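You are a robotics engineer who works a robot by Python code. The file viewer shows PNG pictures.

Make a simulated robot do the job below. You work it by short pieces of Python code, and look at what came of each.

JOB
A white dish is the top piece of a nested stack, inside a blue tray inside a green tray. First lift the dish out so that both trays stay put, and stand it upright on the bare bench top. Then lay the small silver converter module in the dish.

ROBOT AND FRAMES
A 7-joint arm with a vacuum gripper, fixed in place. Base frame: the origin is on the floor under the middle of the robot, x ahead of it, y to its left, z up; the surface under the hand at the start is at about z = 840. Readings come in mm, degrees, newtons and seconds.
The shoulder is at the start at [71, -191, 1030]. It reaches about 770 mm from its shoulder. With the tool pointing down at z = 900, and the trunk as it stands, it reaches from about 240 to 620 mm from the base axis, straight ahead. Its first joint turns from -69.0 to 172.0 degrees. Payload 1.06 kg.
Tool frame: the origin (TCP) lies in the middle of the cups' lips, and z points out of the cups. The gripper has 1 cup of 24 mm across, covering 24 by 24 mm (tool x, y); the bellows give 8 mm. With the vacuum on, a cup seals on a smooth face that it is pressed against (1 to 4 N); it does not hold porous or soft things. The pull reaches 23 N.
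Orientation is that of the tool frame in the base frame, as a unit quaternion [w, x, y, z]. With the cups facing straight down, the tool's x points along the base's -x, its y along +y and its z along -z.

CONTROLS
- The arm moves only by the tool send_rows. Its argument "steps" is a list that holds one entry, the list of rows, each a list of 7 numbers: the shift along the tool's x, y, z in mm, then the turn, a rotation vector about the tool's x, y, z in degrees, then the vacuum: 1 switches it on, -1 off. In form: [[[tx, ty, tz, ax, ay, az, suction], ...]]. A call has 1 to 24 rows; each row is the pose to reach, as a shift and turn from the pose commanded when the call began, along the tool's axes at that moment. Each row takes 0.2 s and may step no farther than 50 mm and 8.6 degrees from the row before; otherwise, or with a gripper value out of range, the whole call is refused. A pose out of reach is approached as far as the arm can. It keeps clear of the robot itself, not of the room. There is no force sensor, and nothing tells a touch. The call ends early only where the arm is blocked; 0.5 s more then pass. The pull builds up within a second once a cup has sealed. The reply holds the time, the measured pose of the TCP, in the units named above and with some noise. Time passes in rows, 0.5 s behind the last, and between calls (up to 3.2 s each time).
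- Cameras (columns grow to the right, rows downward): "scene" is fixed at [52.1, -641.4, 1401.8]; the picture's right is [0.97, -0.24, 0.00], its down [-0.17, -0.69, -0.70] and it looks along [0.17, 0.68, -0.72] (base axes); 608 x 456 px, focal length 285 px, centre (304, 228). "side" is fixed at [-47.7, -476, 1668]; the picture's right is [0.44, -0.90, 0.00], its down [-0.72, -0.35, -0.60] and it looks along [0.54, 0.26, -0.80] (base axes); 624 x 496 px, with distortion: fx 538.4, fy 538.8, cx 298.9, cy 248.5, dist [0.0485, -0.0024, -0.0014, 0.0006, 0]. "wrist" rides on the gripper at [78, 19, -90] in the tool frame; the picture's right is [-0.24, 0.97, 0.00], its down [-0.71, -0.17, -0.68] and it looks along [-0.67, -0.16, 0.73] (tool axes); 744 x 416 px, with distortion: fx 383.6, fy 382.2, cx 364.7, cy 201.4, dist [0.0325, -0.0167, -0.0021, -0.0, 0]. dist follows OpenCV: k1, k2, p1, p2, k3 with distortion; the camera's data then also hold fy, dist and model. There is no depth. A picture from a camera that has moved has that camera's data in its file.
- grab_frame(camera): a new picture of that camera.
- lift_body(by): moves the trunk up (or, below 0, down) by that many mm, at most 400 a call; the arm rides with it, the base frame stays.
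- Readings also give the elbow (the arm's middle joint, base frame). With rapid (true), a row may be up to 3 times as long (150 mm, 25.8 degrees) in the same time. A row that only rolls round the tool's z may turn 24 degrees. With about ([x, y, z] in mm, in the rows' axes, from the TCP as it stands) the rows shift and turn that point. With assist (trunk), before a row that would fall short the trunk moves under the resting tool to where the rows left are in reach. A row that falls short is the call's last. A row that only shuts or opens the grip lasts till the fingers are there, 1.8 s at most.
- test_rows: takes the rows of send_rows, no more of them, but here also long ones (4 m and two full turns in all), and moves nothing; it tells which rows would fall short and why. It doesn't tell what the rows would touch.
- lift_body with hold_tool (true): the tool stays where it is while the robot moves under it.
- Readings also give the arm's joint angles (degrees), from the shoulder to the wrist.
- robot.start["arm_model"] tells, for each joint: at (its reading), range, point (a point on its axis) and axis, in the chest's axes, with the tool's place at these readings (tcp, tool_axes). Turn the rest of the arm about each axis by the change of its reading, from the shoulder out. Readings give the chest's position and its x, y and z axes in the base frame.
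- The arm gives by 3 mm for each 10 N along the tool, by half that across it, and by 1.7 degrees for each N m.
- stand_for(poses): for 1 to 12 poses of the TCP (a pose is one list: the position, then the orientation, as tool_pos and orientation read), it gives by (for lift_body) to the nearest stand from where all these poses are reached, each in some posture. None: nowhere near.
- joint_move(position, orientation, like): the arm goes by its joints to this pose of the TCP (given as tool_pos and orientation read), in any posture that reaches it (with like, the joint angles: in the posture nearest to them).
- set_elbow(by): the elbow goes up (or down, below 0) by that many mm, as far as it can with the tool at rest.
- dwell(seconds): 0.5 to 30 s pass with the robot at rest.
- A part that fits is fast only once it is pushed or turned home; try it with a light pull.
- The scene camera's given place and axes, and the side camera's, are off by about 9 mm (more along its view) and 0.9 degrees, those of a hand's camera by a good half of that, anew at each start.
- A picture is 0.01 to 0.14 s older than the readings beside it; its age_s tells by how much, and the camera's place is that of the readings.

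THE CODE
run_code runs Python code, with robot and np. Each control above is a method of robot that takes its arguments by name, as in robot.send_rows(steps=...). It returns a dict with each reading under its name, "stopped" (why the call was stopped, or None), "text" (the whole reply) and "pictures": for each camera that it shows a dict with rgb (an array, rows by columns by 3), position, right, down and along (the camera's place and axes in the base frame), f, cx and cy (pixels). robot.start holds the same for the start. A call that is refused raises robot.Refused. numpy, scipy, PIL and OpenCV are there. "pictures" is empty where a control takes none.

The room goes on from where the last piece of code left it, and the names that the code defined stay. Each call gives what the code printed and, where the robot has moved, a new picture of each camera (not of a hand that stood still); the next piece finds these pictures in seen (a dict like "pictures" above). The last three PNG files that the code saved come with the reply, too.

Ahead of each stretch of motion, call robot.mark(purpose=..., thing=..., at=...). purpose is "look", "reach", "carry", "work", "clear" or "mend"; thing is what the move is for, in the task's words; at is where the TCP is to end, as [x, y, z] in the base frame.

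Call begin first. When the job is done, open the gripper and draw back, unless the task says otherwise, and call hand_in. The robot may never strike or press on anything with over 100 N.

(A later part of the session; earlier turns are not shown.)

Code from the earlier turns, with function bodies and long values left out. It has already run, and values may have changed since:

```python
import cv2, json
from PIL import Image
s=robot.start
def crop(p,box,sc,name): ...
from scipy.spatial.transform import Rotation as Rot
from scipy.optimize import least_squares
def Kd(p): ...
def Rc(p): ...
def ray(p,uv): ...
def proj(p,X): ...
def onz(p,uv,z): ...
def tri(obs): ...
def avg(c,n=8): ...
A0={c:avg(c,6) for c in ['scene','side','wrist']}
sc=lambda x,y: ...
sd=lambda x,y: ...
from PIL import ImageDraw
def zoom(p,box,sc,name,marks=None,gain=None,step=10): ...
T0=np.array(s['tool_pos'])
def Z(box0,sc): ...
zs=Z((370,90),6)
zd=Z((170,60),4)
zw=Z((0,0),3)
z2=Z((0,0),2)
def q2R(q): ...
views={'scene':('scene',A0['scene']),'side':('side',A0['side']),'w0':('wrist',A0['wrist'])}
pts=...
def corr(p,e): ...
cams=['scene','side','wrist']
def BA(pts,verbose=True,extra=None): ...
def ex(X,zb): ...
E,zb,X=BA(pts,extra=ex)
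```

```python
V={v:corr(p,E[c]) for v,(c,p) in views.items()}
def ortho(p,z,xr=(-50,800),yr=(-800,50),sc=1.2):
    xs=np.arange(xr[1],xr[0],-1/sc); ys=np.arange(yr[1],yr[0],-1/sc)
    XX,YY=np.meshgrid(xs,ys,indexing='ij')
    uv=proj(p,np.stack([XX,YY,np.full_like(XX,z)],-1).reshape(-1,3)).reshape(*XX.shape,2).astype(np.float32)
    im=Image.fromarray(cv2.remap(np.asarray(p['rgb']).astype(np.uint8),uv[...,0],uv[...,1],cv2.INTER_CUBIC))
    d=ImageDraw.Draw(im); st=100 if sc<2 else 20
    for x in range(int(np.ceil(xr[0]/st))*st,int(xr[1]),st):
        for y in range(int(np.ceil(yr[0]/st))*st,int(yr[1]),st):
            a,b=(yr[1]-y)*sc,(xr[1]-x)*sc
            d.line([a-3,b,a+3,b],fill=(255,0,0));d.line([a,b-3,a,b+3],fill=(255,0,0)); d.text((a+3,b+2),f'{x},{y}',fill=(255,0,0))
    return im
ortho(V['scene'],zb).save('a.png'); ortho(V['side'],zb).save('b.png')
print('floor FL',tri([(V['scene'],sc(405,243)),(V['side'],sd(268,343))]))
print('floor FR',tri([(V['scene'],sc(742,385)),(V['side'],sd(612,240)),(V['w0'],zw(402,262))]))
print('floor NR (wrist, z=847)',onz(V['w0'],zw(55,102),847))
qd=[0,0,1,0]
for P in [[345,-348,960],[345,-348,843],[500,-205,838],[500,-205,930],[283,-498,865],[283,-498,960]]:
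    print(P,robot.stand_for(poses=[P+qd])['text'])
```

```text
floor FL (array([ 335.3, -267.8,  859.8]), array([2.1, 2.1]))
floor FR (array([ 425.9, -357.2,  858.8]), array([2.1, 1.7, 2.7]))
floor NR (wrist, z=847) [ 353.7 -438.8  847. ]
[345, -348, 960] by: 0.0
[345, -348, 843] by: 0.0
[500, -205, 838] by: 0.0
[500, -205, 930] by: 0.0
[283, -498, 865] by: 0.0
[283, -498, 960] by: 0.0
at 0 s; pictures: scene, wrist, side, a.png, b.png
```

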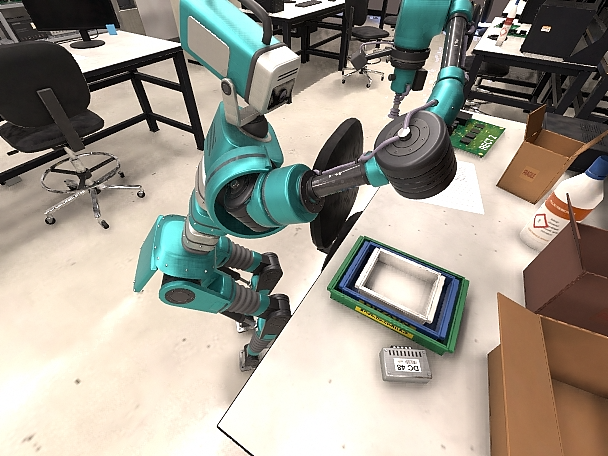

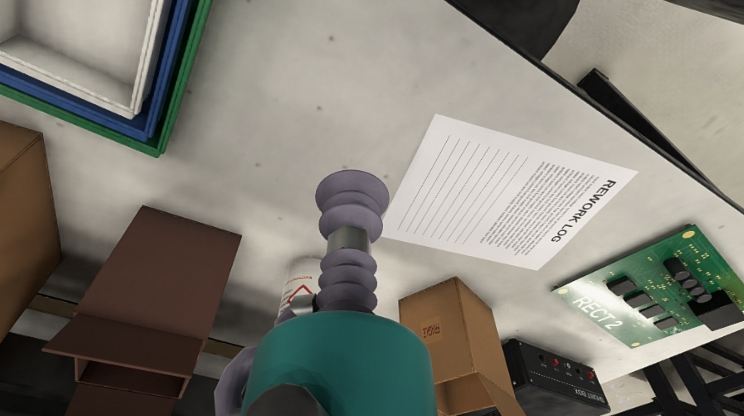

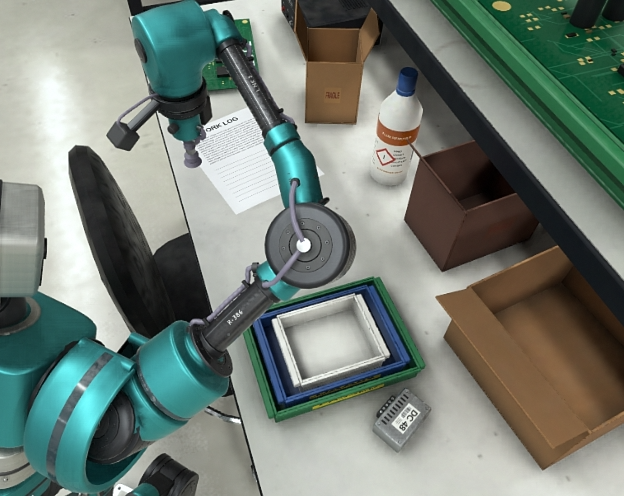

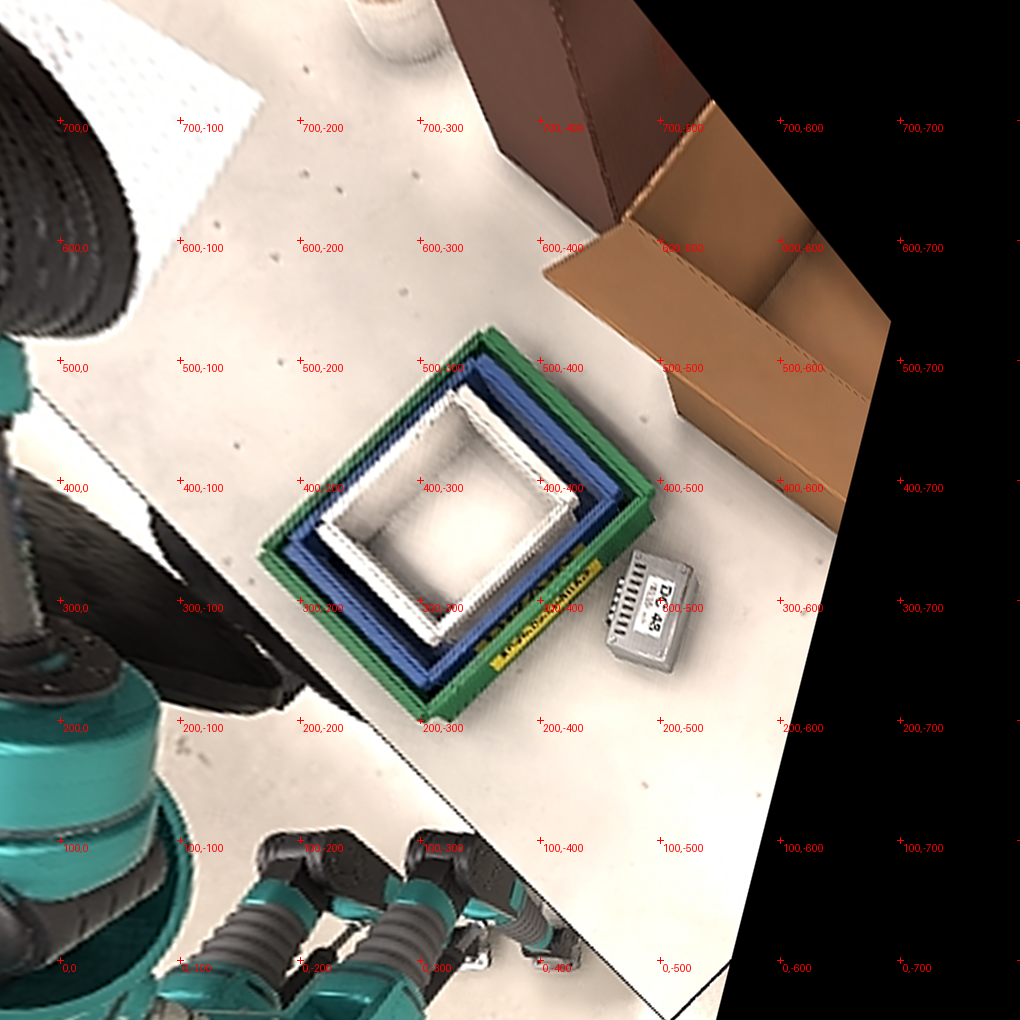

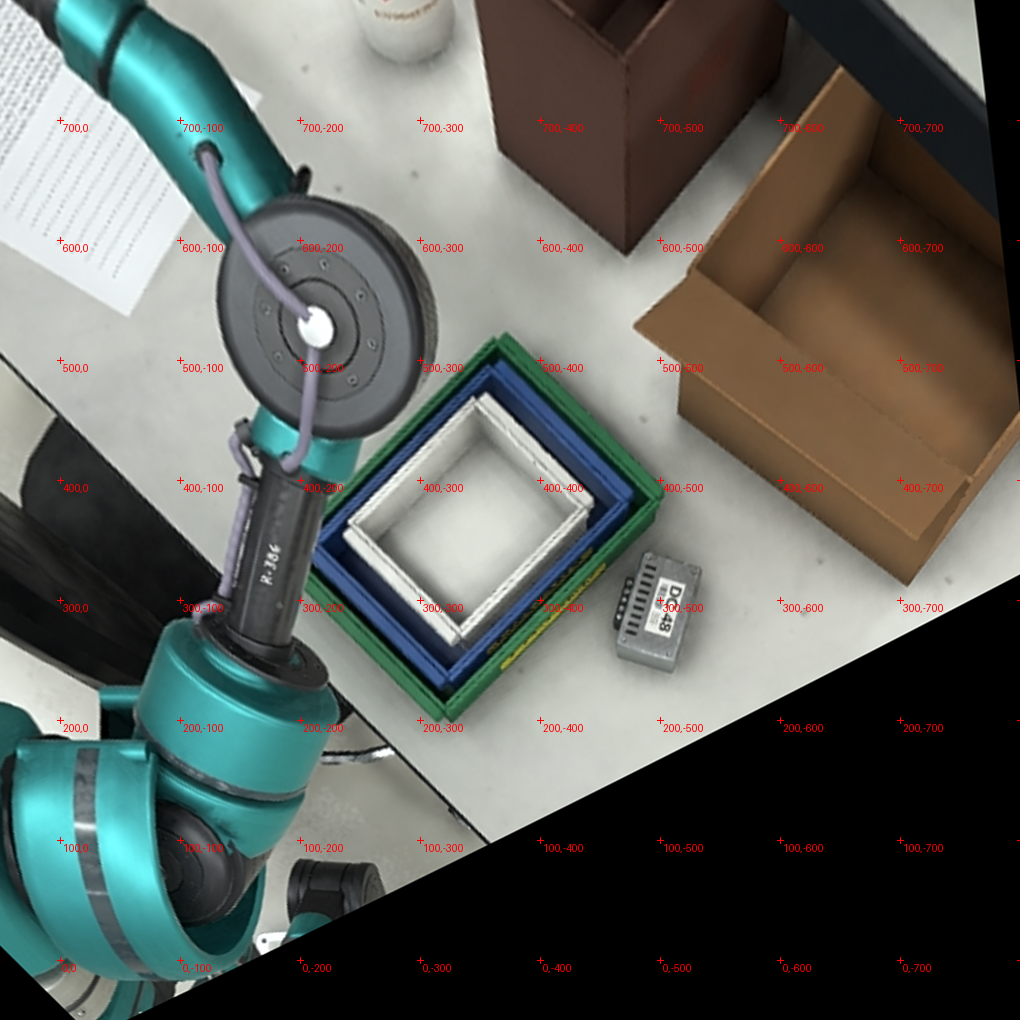

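```python
R0=q2R([0,0,1,0])
def Ryaw(y): return Rot.from_euler('z',y,degrees=True).as_matrix()@R0
cmd={'p':T0.copy(),'R':q2R(s['orientation'])}
def mkrows(poses,c=None):
    c=c or cmd; rows=[]
    for p,y,v in poses:
        t=c['R'].T@(np.array(p,float)-c['p']); a=Rot.from_matrix(c['R'].T@Ryaw(y)).as_rotvec(degrees=True)
        rows.append([*map(float,np.round(t,2)),*map(float,np.round(a,2)),v])
    return rows
def steps(rows):
    r=np.vstack([np.zeros(7),rows]); d=np.diff(r,axis=0)
    return np.linalg.norm(d[:,:3],axis=1),np.linalg.norm(d[:,3:6],axis=1)
def go(poses):
    rows=mkrows(poses); r=robot.send_rows(steps=[rows])
    cmd['p']=np.array(poses[-1][0],float); cmd['R']=Ryaw(poses[-1][1]); print(r['text']); return r
def bez(P,n=400):
    from math import comb
    P=np.array(P,float); t=np.linspace(0,1,n)[:,None]; k=len(P)-1
    return sum(comb(k,i)*t**i*(1-t)**(k-i)*P[i] for i in range(k+1))
def timed(C,n,y0,y1,v,ease=0.3,yr=(0,1)):
    L=np.r_[0,np.cumsum(np.linalg.norm(np.diff(C,axis=0),axis=1))]
    t=np.linspace(0,1,2001); w=np.minimum(1,np.minimum(t,1-t)/ease); w=np.sin(w*np.pi/2)
    S=np.cumsum(w); S/=S[-1]; out=[]
    for i in range(1,n+1):
        f=np.interp(i/n,t,S); p=np.array([np.interp(f*L[-1],L,C[:,j]) for j in range(3)])
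        g=np.clip((f-yr[0])/(yr[1]-yr[0]),0,1)
        out.append((p,y0+(y1-y0)*g,v))
    return out
pre=np.array([345.4,-347.9,935.])
path1=timed(bez([T0,[365,-250,1090],[345.4,-347.9,1030],pre]),11,0,-45,-1)
rows=mkrows(path1); print(steps(rows))
print(robot.test_rows(steps=[rows])['text'])
allp=[((345,-348,960),-45,-1),((345,-348,843),-45,-1),((345,-348,920),-45,-1),((505,-205,920),-45,-1),((505,-205,838),-45,-1),((505,-205,940),-45,-1),((283,-498,940),-45,-1),((283,-498,865),-45,-1),((283,-498,950),-45,-1),((505,-205,950),-72,-1),((505,-205,868),-72,-1),((505,-205,1000),-72,-1)]
print(robot.test_rows(steps=[mkrows(allp)])['text'])
```

```text
(array([ 9.3, 25.6, 36.3, 39.4, 39.4, 39.4, 39.4, 39.3, 36.1, 25.5,  9.1]), array([1.3, 3.4, 4.8, 5.2, 5.2, 5.2, 5.2, 5.2, 4.8, 3.4, 1.2]))
every row is in reach
every row is in reach
at 0 s; pictures: scene, wrist, side
```

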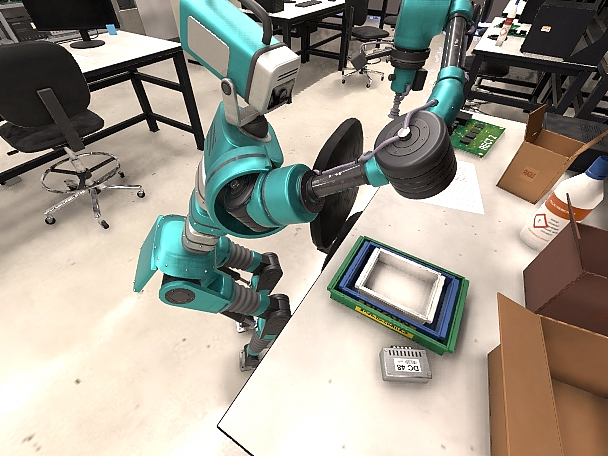

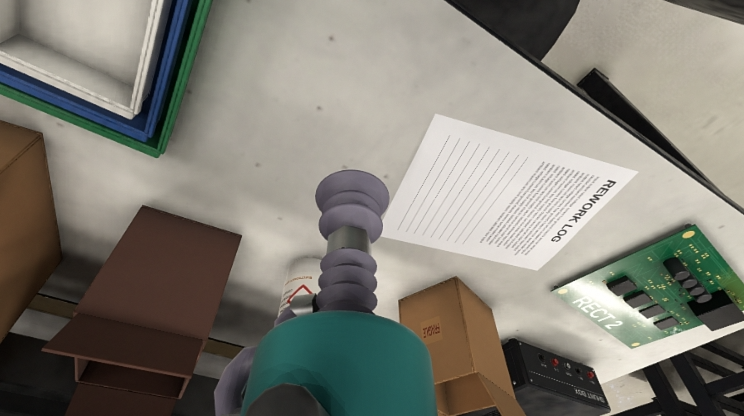

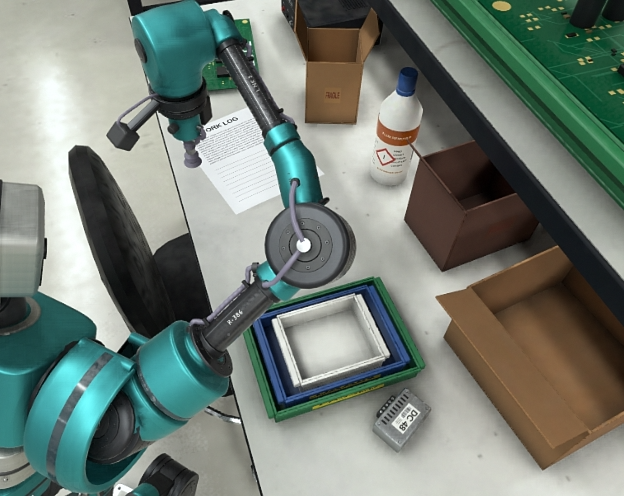

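```python
uv=lambda P:np.array([(P[0]-P[1])*.7071,(P[0]+P[1])*.7071,P[2]])
e1,e2=z2(745,12),z2(1246,618)
im=Image.fromarray(A0['scene']['rgb']).resize((1216,912),Image.BICUBIC); d=ImageDraw.Draw(im)
for z in [1050,1100,1150,1200,1250,1300,1350,1400]:
    a,b=onz(V['side'],e1,z),onz(V['side'],e2,z); print(z,uv(a),uv(b))
    L=np.array([b+(a-b)*t for t in np.linspace(0,1.5,30)]); q=proj(V['scene'],L)*2
    d.line([tuple(x) for x in q],fill=(255,0,255)); d.text(tuple(q[-1]),str(z),fill=(255,255,0))
im.crop((900,0,1216,500)).resize((632,1000)).save('a.png')
zoom(A0['scene'],(480,0,608,200),5,'b.png',gain=(0,130))
print('back edge',uv(onz(V['w0'],zw(112,880),838)),uv(onz(V['w0'],z2(480,690),838)))
zoom(A0['side'],(300,0,624,330),3,'c.png',gain=(0,160))
```

```text
1050 [ 817.4  632.1 1050. ] [ 830.1 -162.7 1050. ]
1100 [ 776.   550.4 1100. ] [ 787.7 -179.9 1100. ]
1150 [ 734.6  468.7 1150. ] [ 745.3 -197.2 1150. ]
1200 [ 693.3  387.  1200. ] [ 702.9 -214.4 1200. ]
1250 [ 651.9  305.3 1250. ] [ 660.4 -231.7 1250. ]
1300 [ 610.5  223.5 1300. ] [ 618. -249. 1300.]
1350 [ 569.1  141.8 1350. ] [ 575.6 -266.2 1350. ]
1400 [ 527.7   60.1 1400. ] [ 533.2 -283.5 1400. ]
back edge [1074.7  -37.   838. ] [1070.3  331.4  838. ]
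at 0 s; pictures: a.png, b.png, c.png
```

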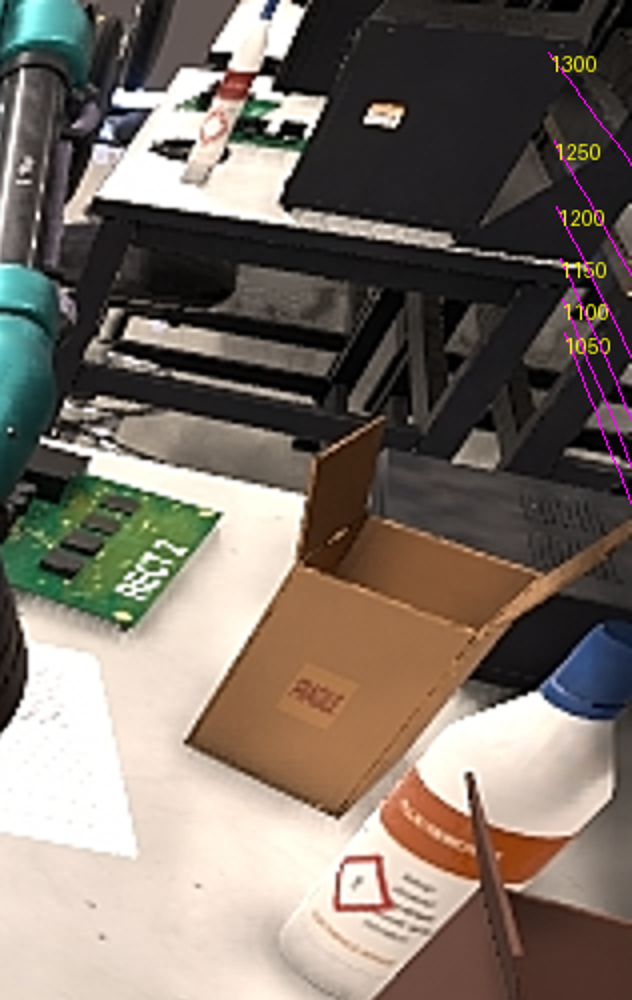

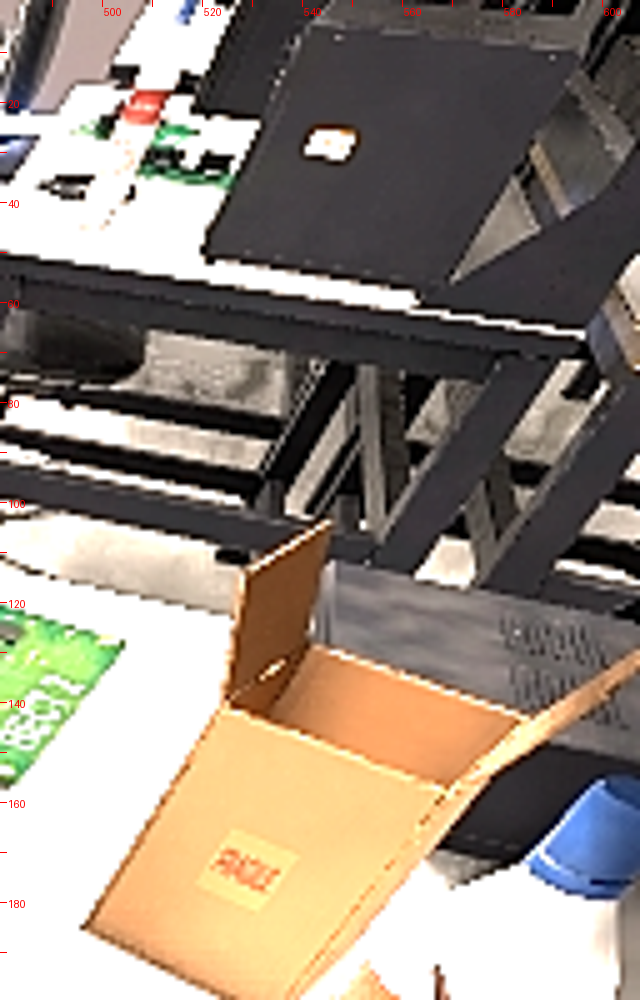

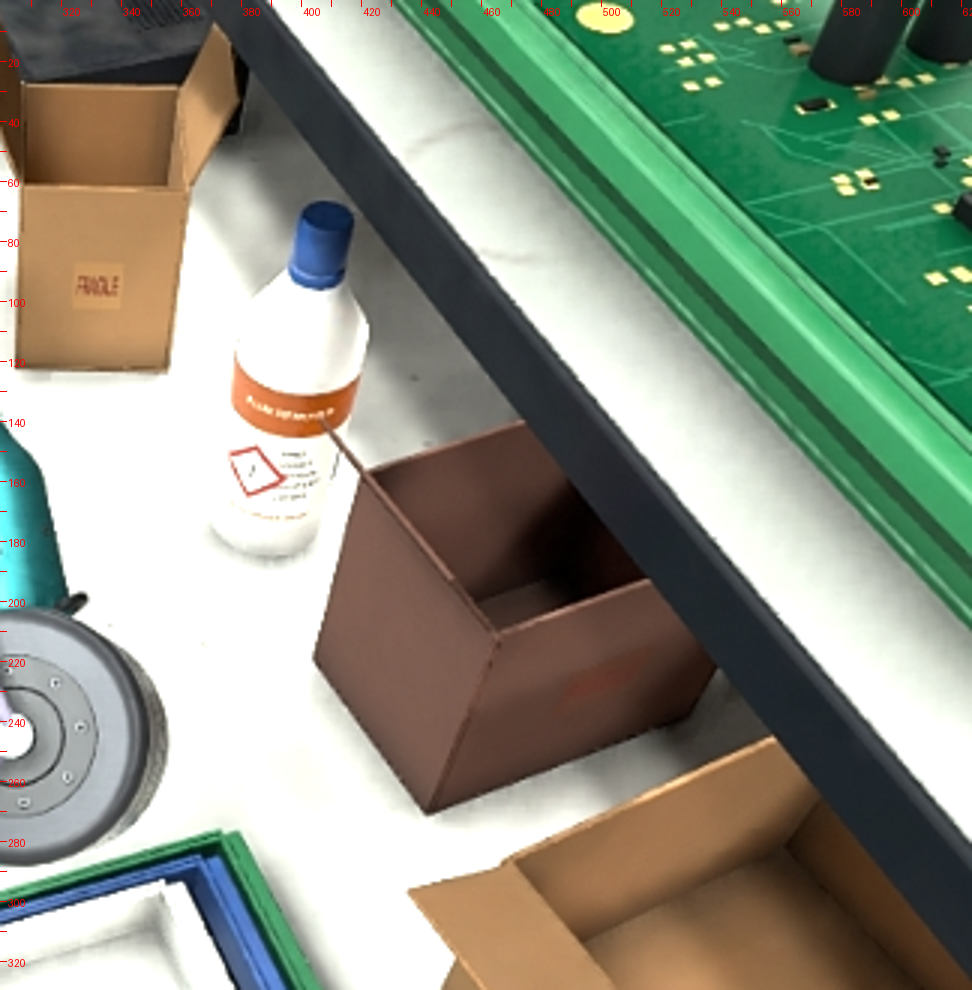

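```python
o1,v1=ray(V['side'],e1);_,v2=ray(V['side'],e2);n=np.cross(v1,v2)
o,v=ray(V['scene'],(601,75)); print('shelf corner',uv(o+v*((o1-o)@n)/(v@n)))
robot.mark(purpose='reach',thing='white dish',at=[345.4,-347.9,845])
r1=go(path1)
A1={c:avg(c,5) for c in ['scene','side','wrist']}
crop(A1['wrist'],(0,0,744,416),2,'c.png')
```

```text
shelf corner [ 691.7  475.4 1200.2]
clock: 2.7
tool_pos: [345.5, -346.2, 936.8]
orientation: [-0.001, 0.383, 0.924, -0.003]
joint angles: [144.4, 86.2, -97.0, 111.1, -82.8, 104.7, -109.4]
elbow: [119.5, -489.6, 1049.7]
joints allow a turn about the tool's z of: [280.0, -60.0]
trunk travel left (down, up): [-325.0, 167.0]
chest position: [53.9, -0.3, 1040.9]
chest axes: [[0.8541, 0.0, -0.5201], [0.0, 1.0, 0.0], [0.5201, 0.0, 0.8541]]
at 3 s; pictures: scene, wrist, side, c.png
```

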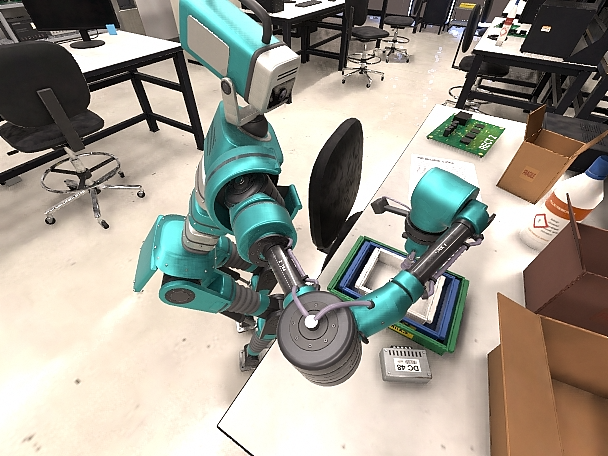

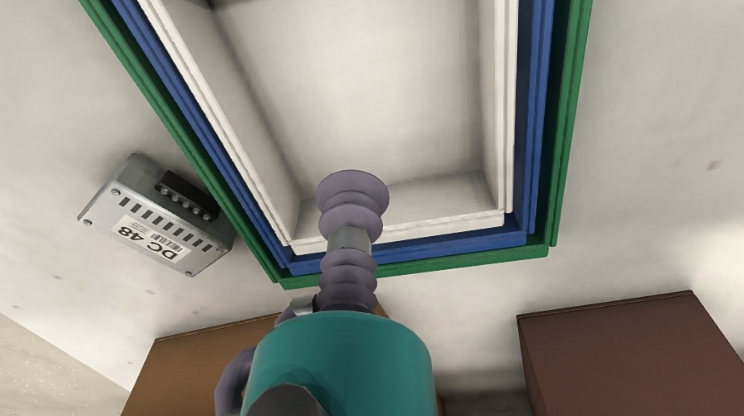

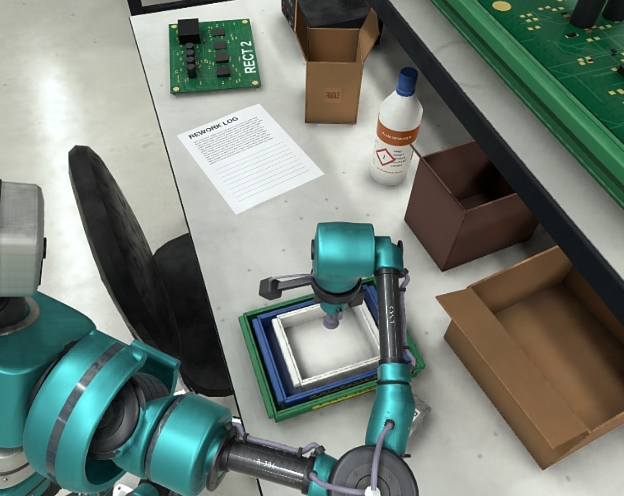

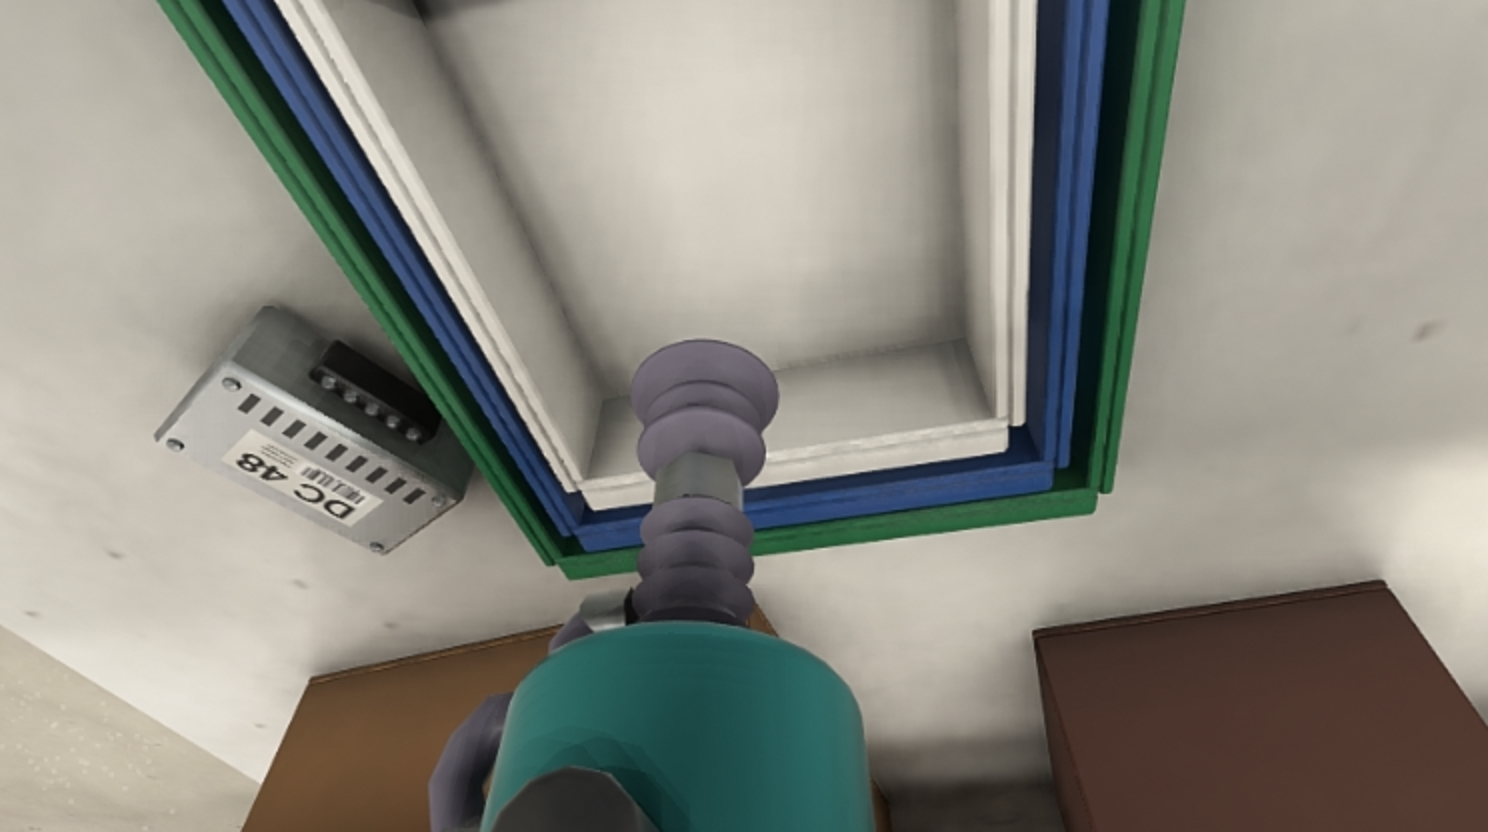

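```python
g=robot.grab_frame(camera='wrist'); print(g['text']); print(A1['wrist']['position'],g['pictures']['wrist']['position'])
zoom(A1['wrist'],(0,130,320,370),4,'a.png')
zoom(A1['wrist'],(420,140,744,340),4,'b.png')
zoom(A1['side'],(230,260,450,440),6,'c.png')
```

```text
taken
[ 304.3 -278.9 1026.7] [ 304.3 -278.9 1026.7]
at 3 s; pictures: a.png, b.png, c.png
```

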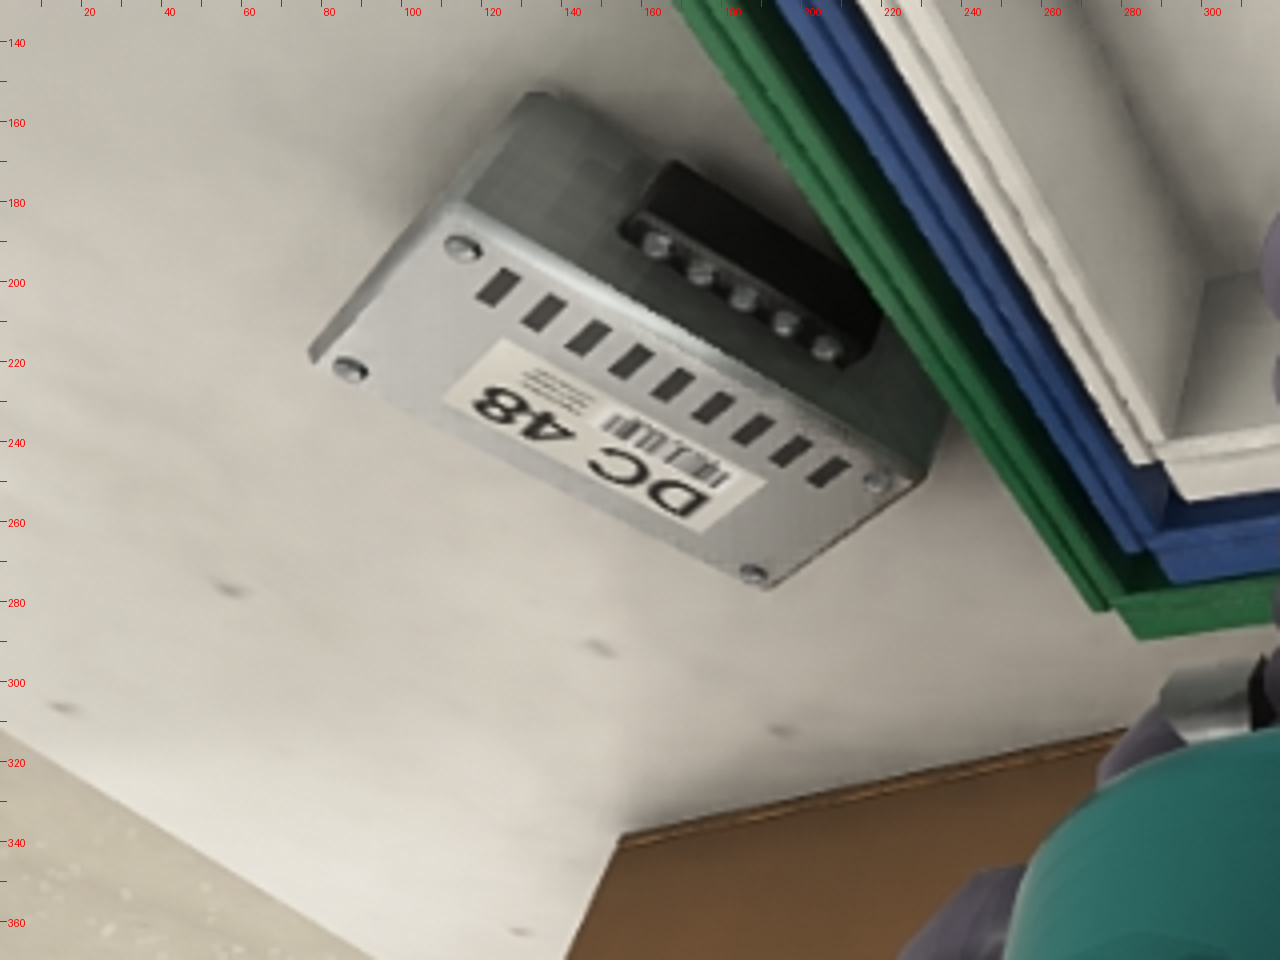

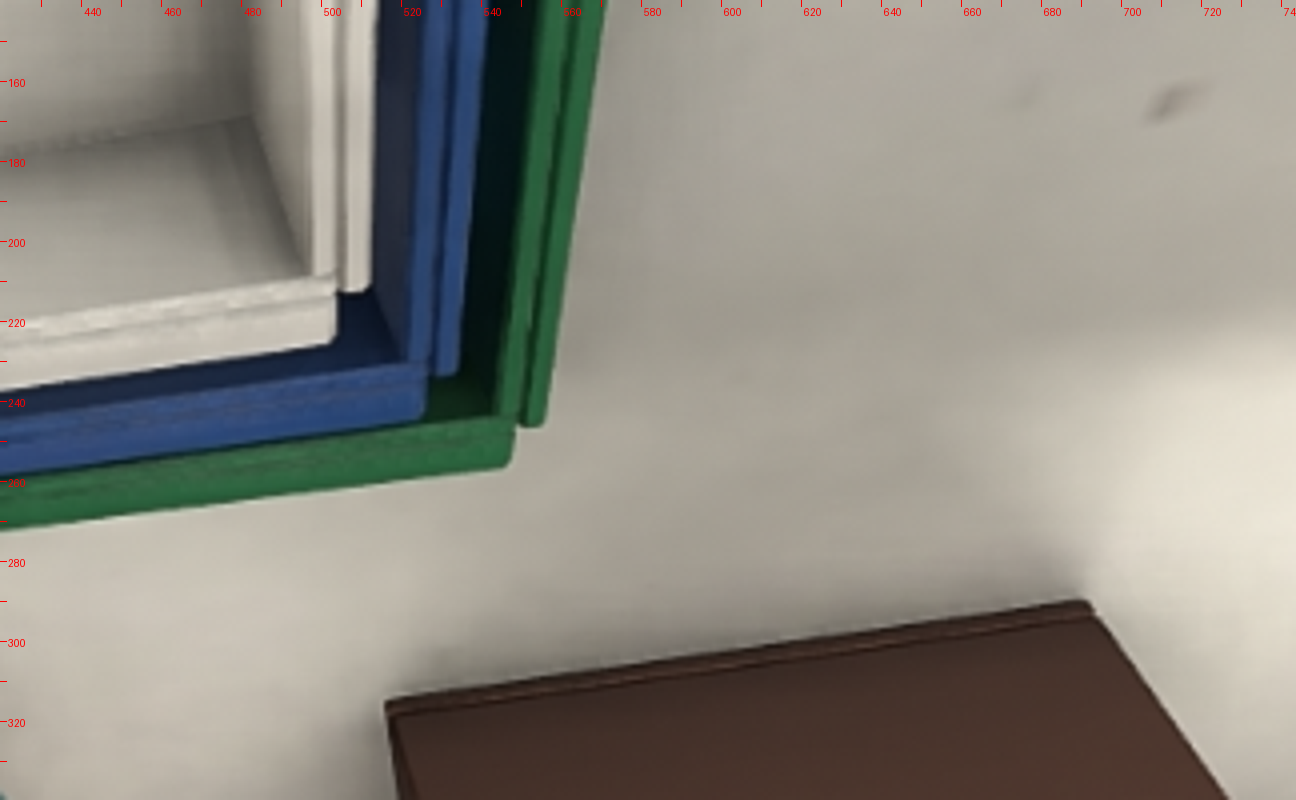

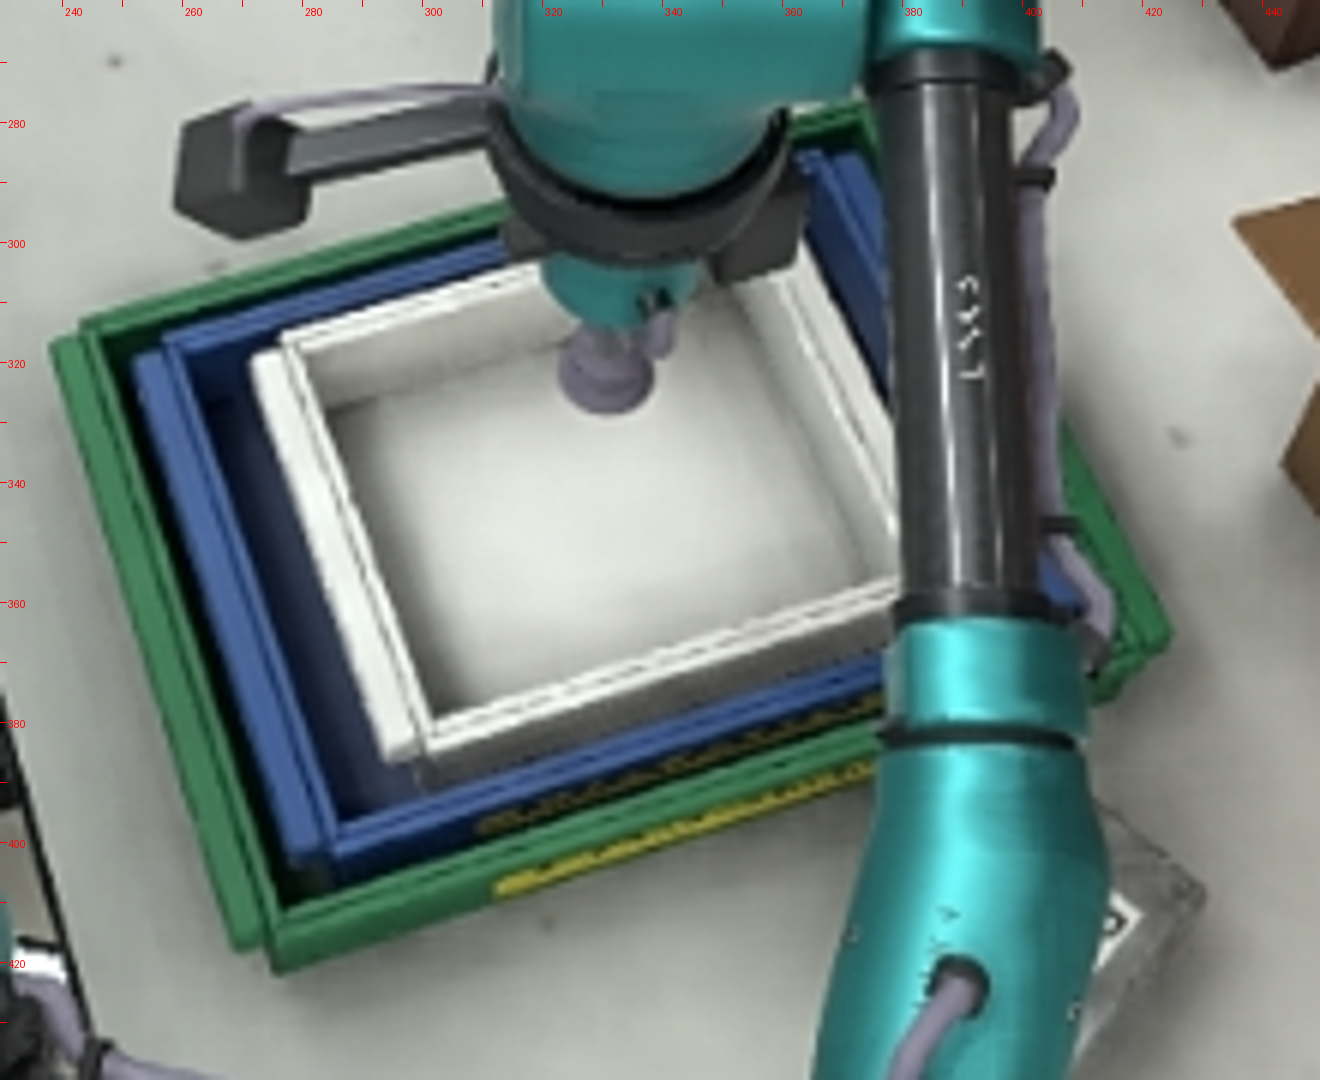

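```python
views['w1']=('wrist',A1['wrist'])
za=Z((0,130),4); zb_=Z((420,140),4); zc=Z((230,260),6)
def add(k,v,q): pts[k][1][v]=q
add('m1','w1',za(462,247));add('m2','w1',za(877,480));add('m3','w1',za(753,573));add('m4','w1',za(349,368))
add('I','w1',zb_(1170,103)); add('M1','w1',zb_(1088,600)); add('M2','w1',zb_(385,703))
add('A','side',zc(114,61))
T1=np.array(r1['tool_pos'])
pts['T1']=(T1,{'side':zc(606,374),'w1':zw(1057,590)})
# inner top corners & floor corners
for k in ['dFL','dFR','dNR','dNL','gFR','gNR','gNL']: pts.pop(k)
pts['iFR']=('f',{'w0':zw(390,325),'w1':zb_(312,276),'side':sd(614,186),'scene':sc(768,334)})
pts['iNR']=('f',{'w1':za(1166,436),'side':sd(757,477),'scene':sc(695,578)})
pts['iFL']=('f',{'side':zc(303,352),'scene':sc(424,188)})
pts['iNL']=('f',{'side':zc(433,722),'scene':sc(318,396)})
pts['fNR']=('f',{'w0':zw(55,102),'w1':za(1205,282)})
pts['lFR']=('f',{'w0':zw(395,358),'w1':zb_(334,342),'side':sd(657,171),'scene':sc(810,342)})
pts['gl']=('f',{'w0':zw(473,473),'w1':zb_(509,465),'side':sd(748,87),'scene':sc(957,366)})
pts['box']=('f',{'w1':za(621,835),'side':z2(1087,939)})
V={v:corr(p,E[c]) for v,(c,p) in views.items()}
for q in [(230,589),(599,648),(781,731),(63,708)]:
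    P=onz(V['w1'],za(*q),838); print(q,P,proj(V['side'],P)*2,proj(V['scene'],P)*2)
def ex(X,zb):
    return [(X[a][2]-X[b][2])/0.5 for a,b in [('iFL','iFR'),('iFR','iNR'),('iNR','iNL'),('m1','m2'),('m2','m3'),('m3','m4')]]
E,zb,X=BA(pts,extra=ex)
V={v:corr(p,E[c]) for v,(c,p) in views.items()}
for z in [844,847,850,853]:
    print(z,onz(V['w1'],zb_(250,117),z),onz(V['w1'],za(1205,282),z),onz(V['w1'],z2(424,18),z))
```

```text
(230, 589) [ 219.9 -639.9  838. ] [[ 961.6 1017.7]] [[817.7 954.5]]
(599, 648) [ 290.5 -620.7  838. ] [[959.9 910.9]] [[887.  893.8]]
(781, 731) [ 333.7 -633.6  838. ] [[991.4 866.3]] [[945.2 897. ]]
(63, 708) [ 189.3 -714.   838. ] [[1062.4 1120.1]] [[ 832.  1118.9]]
scene [-0.49 -4.21 16.67 -0.13 -0.75  0.69]
side [ 3.68  4.88  4.18 -0.56 -0.32  0.34]
wrist [ 5.62 -1.1  -9.87 -0.51  0.65  0.47]
zb 841.8808002211747 1.6635006364907368 cost 29.205442349832637
A [ 428.6 -147.7  841.9] [1.2 0.9 1.7] {'scene': 0.2, 'w0': 0.2, 'side': 0.1}
B [ 498.  -183.6  841.9] [1.5 1.2 1.7] {'scene': 0.2, 'w0': 0.2}
C [ 585.2 -178.5  841.9] [2.  1.4 1.7] {'scene': 0.3, 'w0': 0.4}
D [ 612.2 -130.4  841.9] [2.1 1.5 1.7] {'scene': 0.1, 'w0': 0.1}
F [ 641.3 -231.4  841.9] [2.3 1.5 1.7] {'scene': 0.0, 'side': 0.0}
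G [ 741.3 -203.9  841.9] [2.8 1.8 1.7] {'scene': 0.1, 'side': 0.1}
H [ 654.  -294.5  841.9] [2.2 1.5 1.7] {'scene': 0.0, 'side': 0.1, 'w0': 0.1}
I [ 556.3 -285.3  841.8] [1.7 1.2 1.7] {'scene': 0.1, 'w0': 0.2, 'w1': 0.2}
J [ 451.1 -483.3  841.9] [1.6 1.3 1.7] {'scene': 0.1, 'side': 0.0, 'w0': 0.1}
K [ 243.2 -381.5  841.9] [1.1 1.1 1.7] {'scene': 0.2, 'side': 0.1}
PC0 [535.6 -57.7 841.9] [1.7 1.3 1.7] {'side': 0.1, 'w0': 0.2}
PC1 [ 719.  -168.6  841.9] [2.8 1.8 1.7] {'scene': 0.3, 'side': 0.2}
PC2 [863.6  70.2 841.9] [3.8 2.5 1.7] {'scene': 0.2, 'w0': 0.3}
FB1 [848.2 -59.8 843.2] [4.2 2.4 3.4] {'scene': 0.0, 'side': 0.1, 'w0': 0.1}
FB2 [ 899.6 -166.2  841.3] [4.2 2.3 3.3] {'scene': 0.2, 'side': 0.3, 'w0': 0.2}
M1 [ 674.6 -363.6  842.1] [2.4 1.5 2. ] {'scene': 0.2, 'side': 0.1, 'w0': 0.6, 'w1': 0.2}
M2 [ 585.6 -469.9  842.5] [2.1 1.7 2.1] {'side': 0.4, 'w0': 0.1, 'w1': 0.5}
pad1 [916.8 109.9 851.4] [6.3 3.7 4.2] {'scene': 0.0, 'w0': 0.0}
pad2 [1136.5  263.9  853.4] [9.2 6.  5.1] {'scene': 0.1, 'w0': 0.4, 'side': 0.3}
frag [ 874.2 -112.4  919.9] [3.8 2.3 2.9] {'scene': 0.2, 'side': 0.1, 'w0': 0.1}
m1 [ 257.2 -468.1  871.1] [0.9 1.2 1.4] {'scene': 0.2, 'side': 0.4, 'w1': 0.2}
m2 [ 322.4 -488.2  871.1] [1.  1.2 1.4] {'scene': 0.2, 'side': 0.2, 'w1': 0.8}
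m3 [ 311.4 -523.1  871.5] [1.1 1.3 1.4] {'scene': 0.4, 'side': 0.1, 'w1': 0.4}
m4 [ 246.3 -503.8  871.5] [0.9 1.3 1.4] {'scene': 0.3, 'side': 0.4, 'w1': 0.2}
T0 [ 385.2 -104.3 1133.9]  {'scene': 0.8, 'side': 0.3, 'w0': 3.1}
T1 [ 345.5 -346.2  936.8]  {'side': 0.3, 'w1': 2.2}
iFR [ 432.4 -352.4  889. ] [1.2 1.  1.5] {'w0': 0.5, 'w1': 0.5, 'side': 1.1, 'scene': 0.9}
iNR [ 352.4 -432.2  888.9] [1.  1.1 1.4] {'w1': 0.7, 'side': 0.2, 'scene': 0.7}
iFL [ 339.5 -261.   888.9] [1.2 1.  1.5] {'side': 0.3, 'scene': 0.5}
iNL [ 260.5 -339.7  888.9] [1.2 1.  1.5] {'side': 0.4, 'scene': 0.9}
fNR [ 353.9 -434.9  852.7] [2.2 7.2 7.7] {'w0': 0.1, 'w1': 0.1}
lFR [ 444.5 -360.4  888.1] [1.4 1.  1.6] {'w0': 0.5, 'w1': 0.4, 'side': 0.6, 'scene': 0.6}
gl [ 500.4 -374.5  875. ] [1.5 1.1 1.7] {'w0': 0.4, 'w1': 0.5, 'side': 0.5, 'scene': 0.1}
box [ 313.  -702.   842.4] [1.7 2.2 2.1] {'w1': 0.8, 'side': 0.4}
844 [ 440.  -358.8  844. ] [ 356.2 -442.8  844. ] [ 271.3 -355.5  844. ]
847 [ 437.9 -357.3  847. ] [ 355.4 -440.1  847. ] [ 271.9 -354.1  847. ]
850 [ 435.7 -355.9  850. ] [ 354.6 -437.3  850. ] [ 272.4 -352.8  850. ]
853 [ 433.6 -354.5  853. ] [ 353.8 -434.6  853. ] [ 272.9 -351.4  853. ]
at 3 s; pictures: none, as the robot has not moved
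```

```python
robot.mark(purpose='reach',thing='white dish',at=[346,-347,850])
xy=[346.0,-347.2]
zs_=[925,906,886,870,860,854,851,850,850,850]
vs=[-1,-1,-1,-1,-1,1,1,1,1,1]
r2=go([((*xy,z),-45,v) for z,v in zip(zs_,vs)])
crop(r2['pictures']['wrist'],(200,100,520,380),3,'c.png')
crop(A1['wrist'],(200,100,520,380),3,'b.png')
```

```text
clock: 4.8
tool_pos: [345.1, -347.5, 852.1]
orientation: [-0.001, 0.382, 0.924, -0.002]
joint angles: [133.7, 88.6, -102.0, 113.7, -89.6, 90.6, -110.0]
elbow: [107.4, -490.4, 1031.8]
joints allow a turn about the tool's z of: [280.0, -60.0]
trunk travel left (down, up): [-325.0, 167.0]
chest position: [53.7, -0.2, 1041.0]
chest axes: [[0.8542, -0.0001, -0.5199], [0.0, 1.0, -0.0001], [0.5199, 0.0001, 0.8542]]
Traceback (most recent call last):
  File "code12", line 7, in <module>
    crop(r2['pictures']['wrist'],(200,100,520,380),3,'c.png')
         ~~~~~~~~~~~~~~^^^^^^^^^
KeyError: 'wrist'
at 5 s; pictures: scene, wrist, side
```

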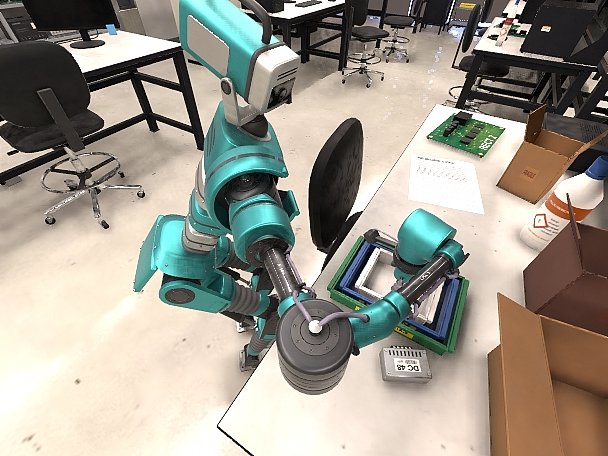

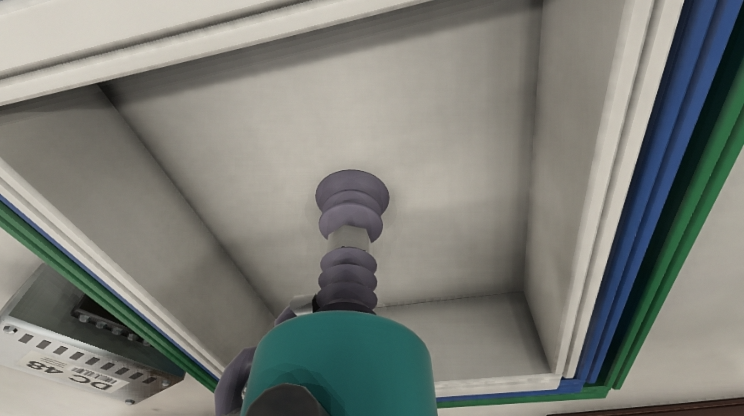

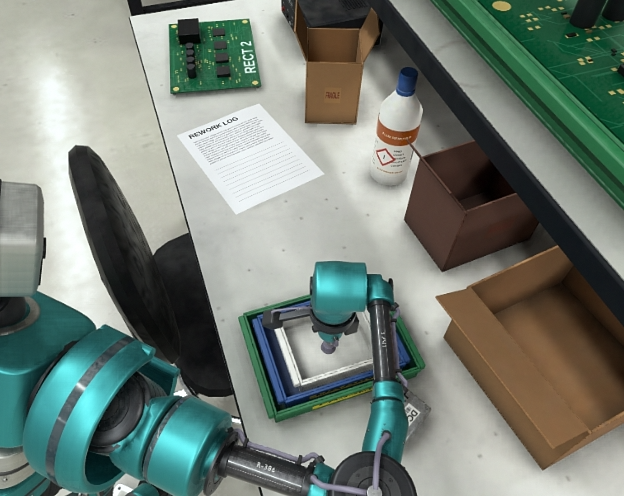

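```python
A2={c:avg(c,5) for c in ['side','wrist']}
a=Image.fromarray(A1['wrist']['rgb']).crop((290,150,420,340)).resize((650,950),Image.BICUBIC)
b=Image.fromarray(A2['wrist']['rgb']).crop((290,150,420,340)).resize((650,950),Image.BICUBIC)
im=Image.new('RGB',(1300,950)); im.paste(a,(0,0)); im.paste(b,(650,0)); im.save('a.png')
zoom(A2['wrist'],(0,0,744,416),2,'b.png')
zoom(A2['wrist'],(460,260,660,416),6,'c.png')
```

```text
at 5 s; pictures: a.png, b.png, c.png
```

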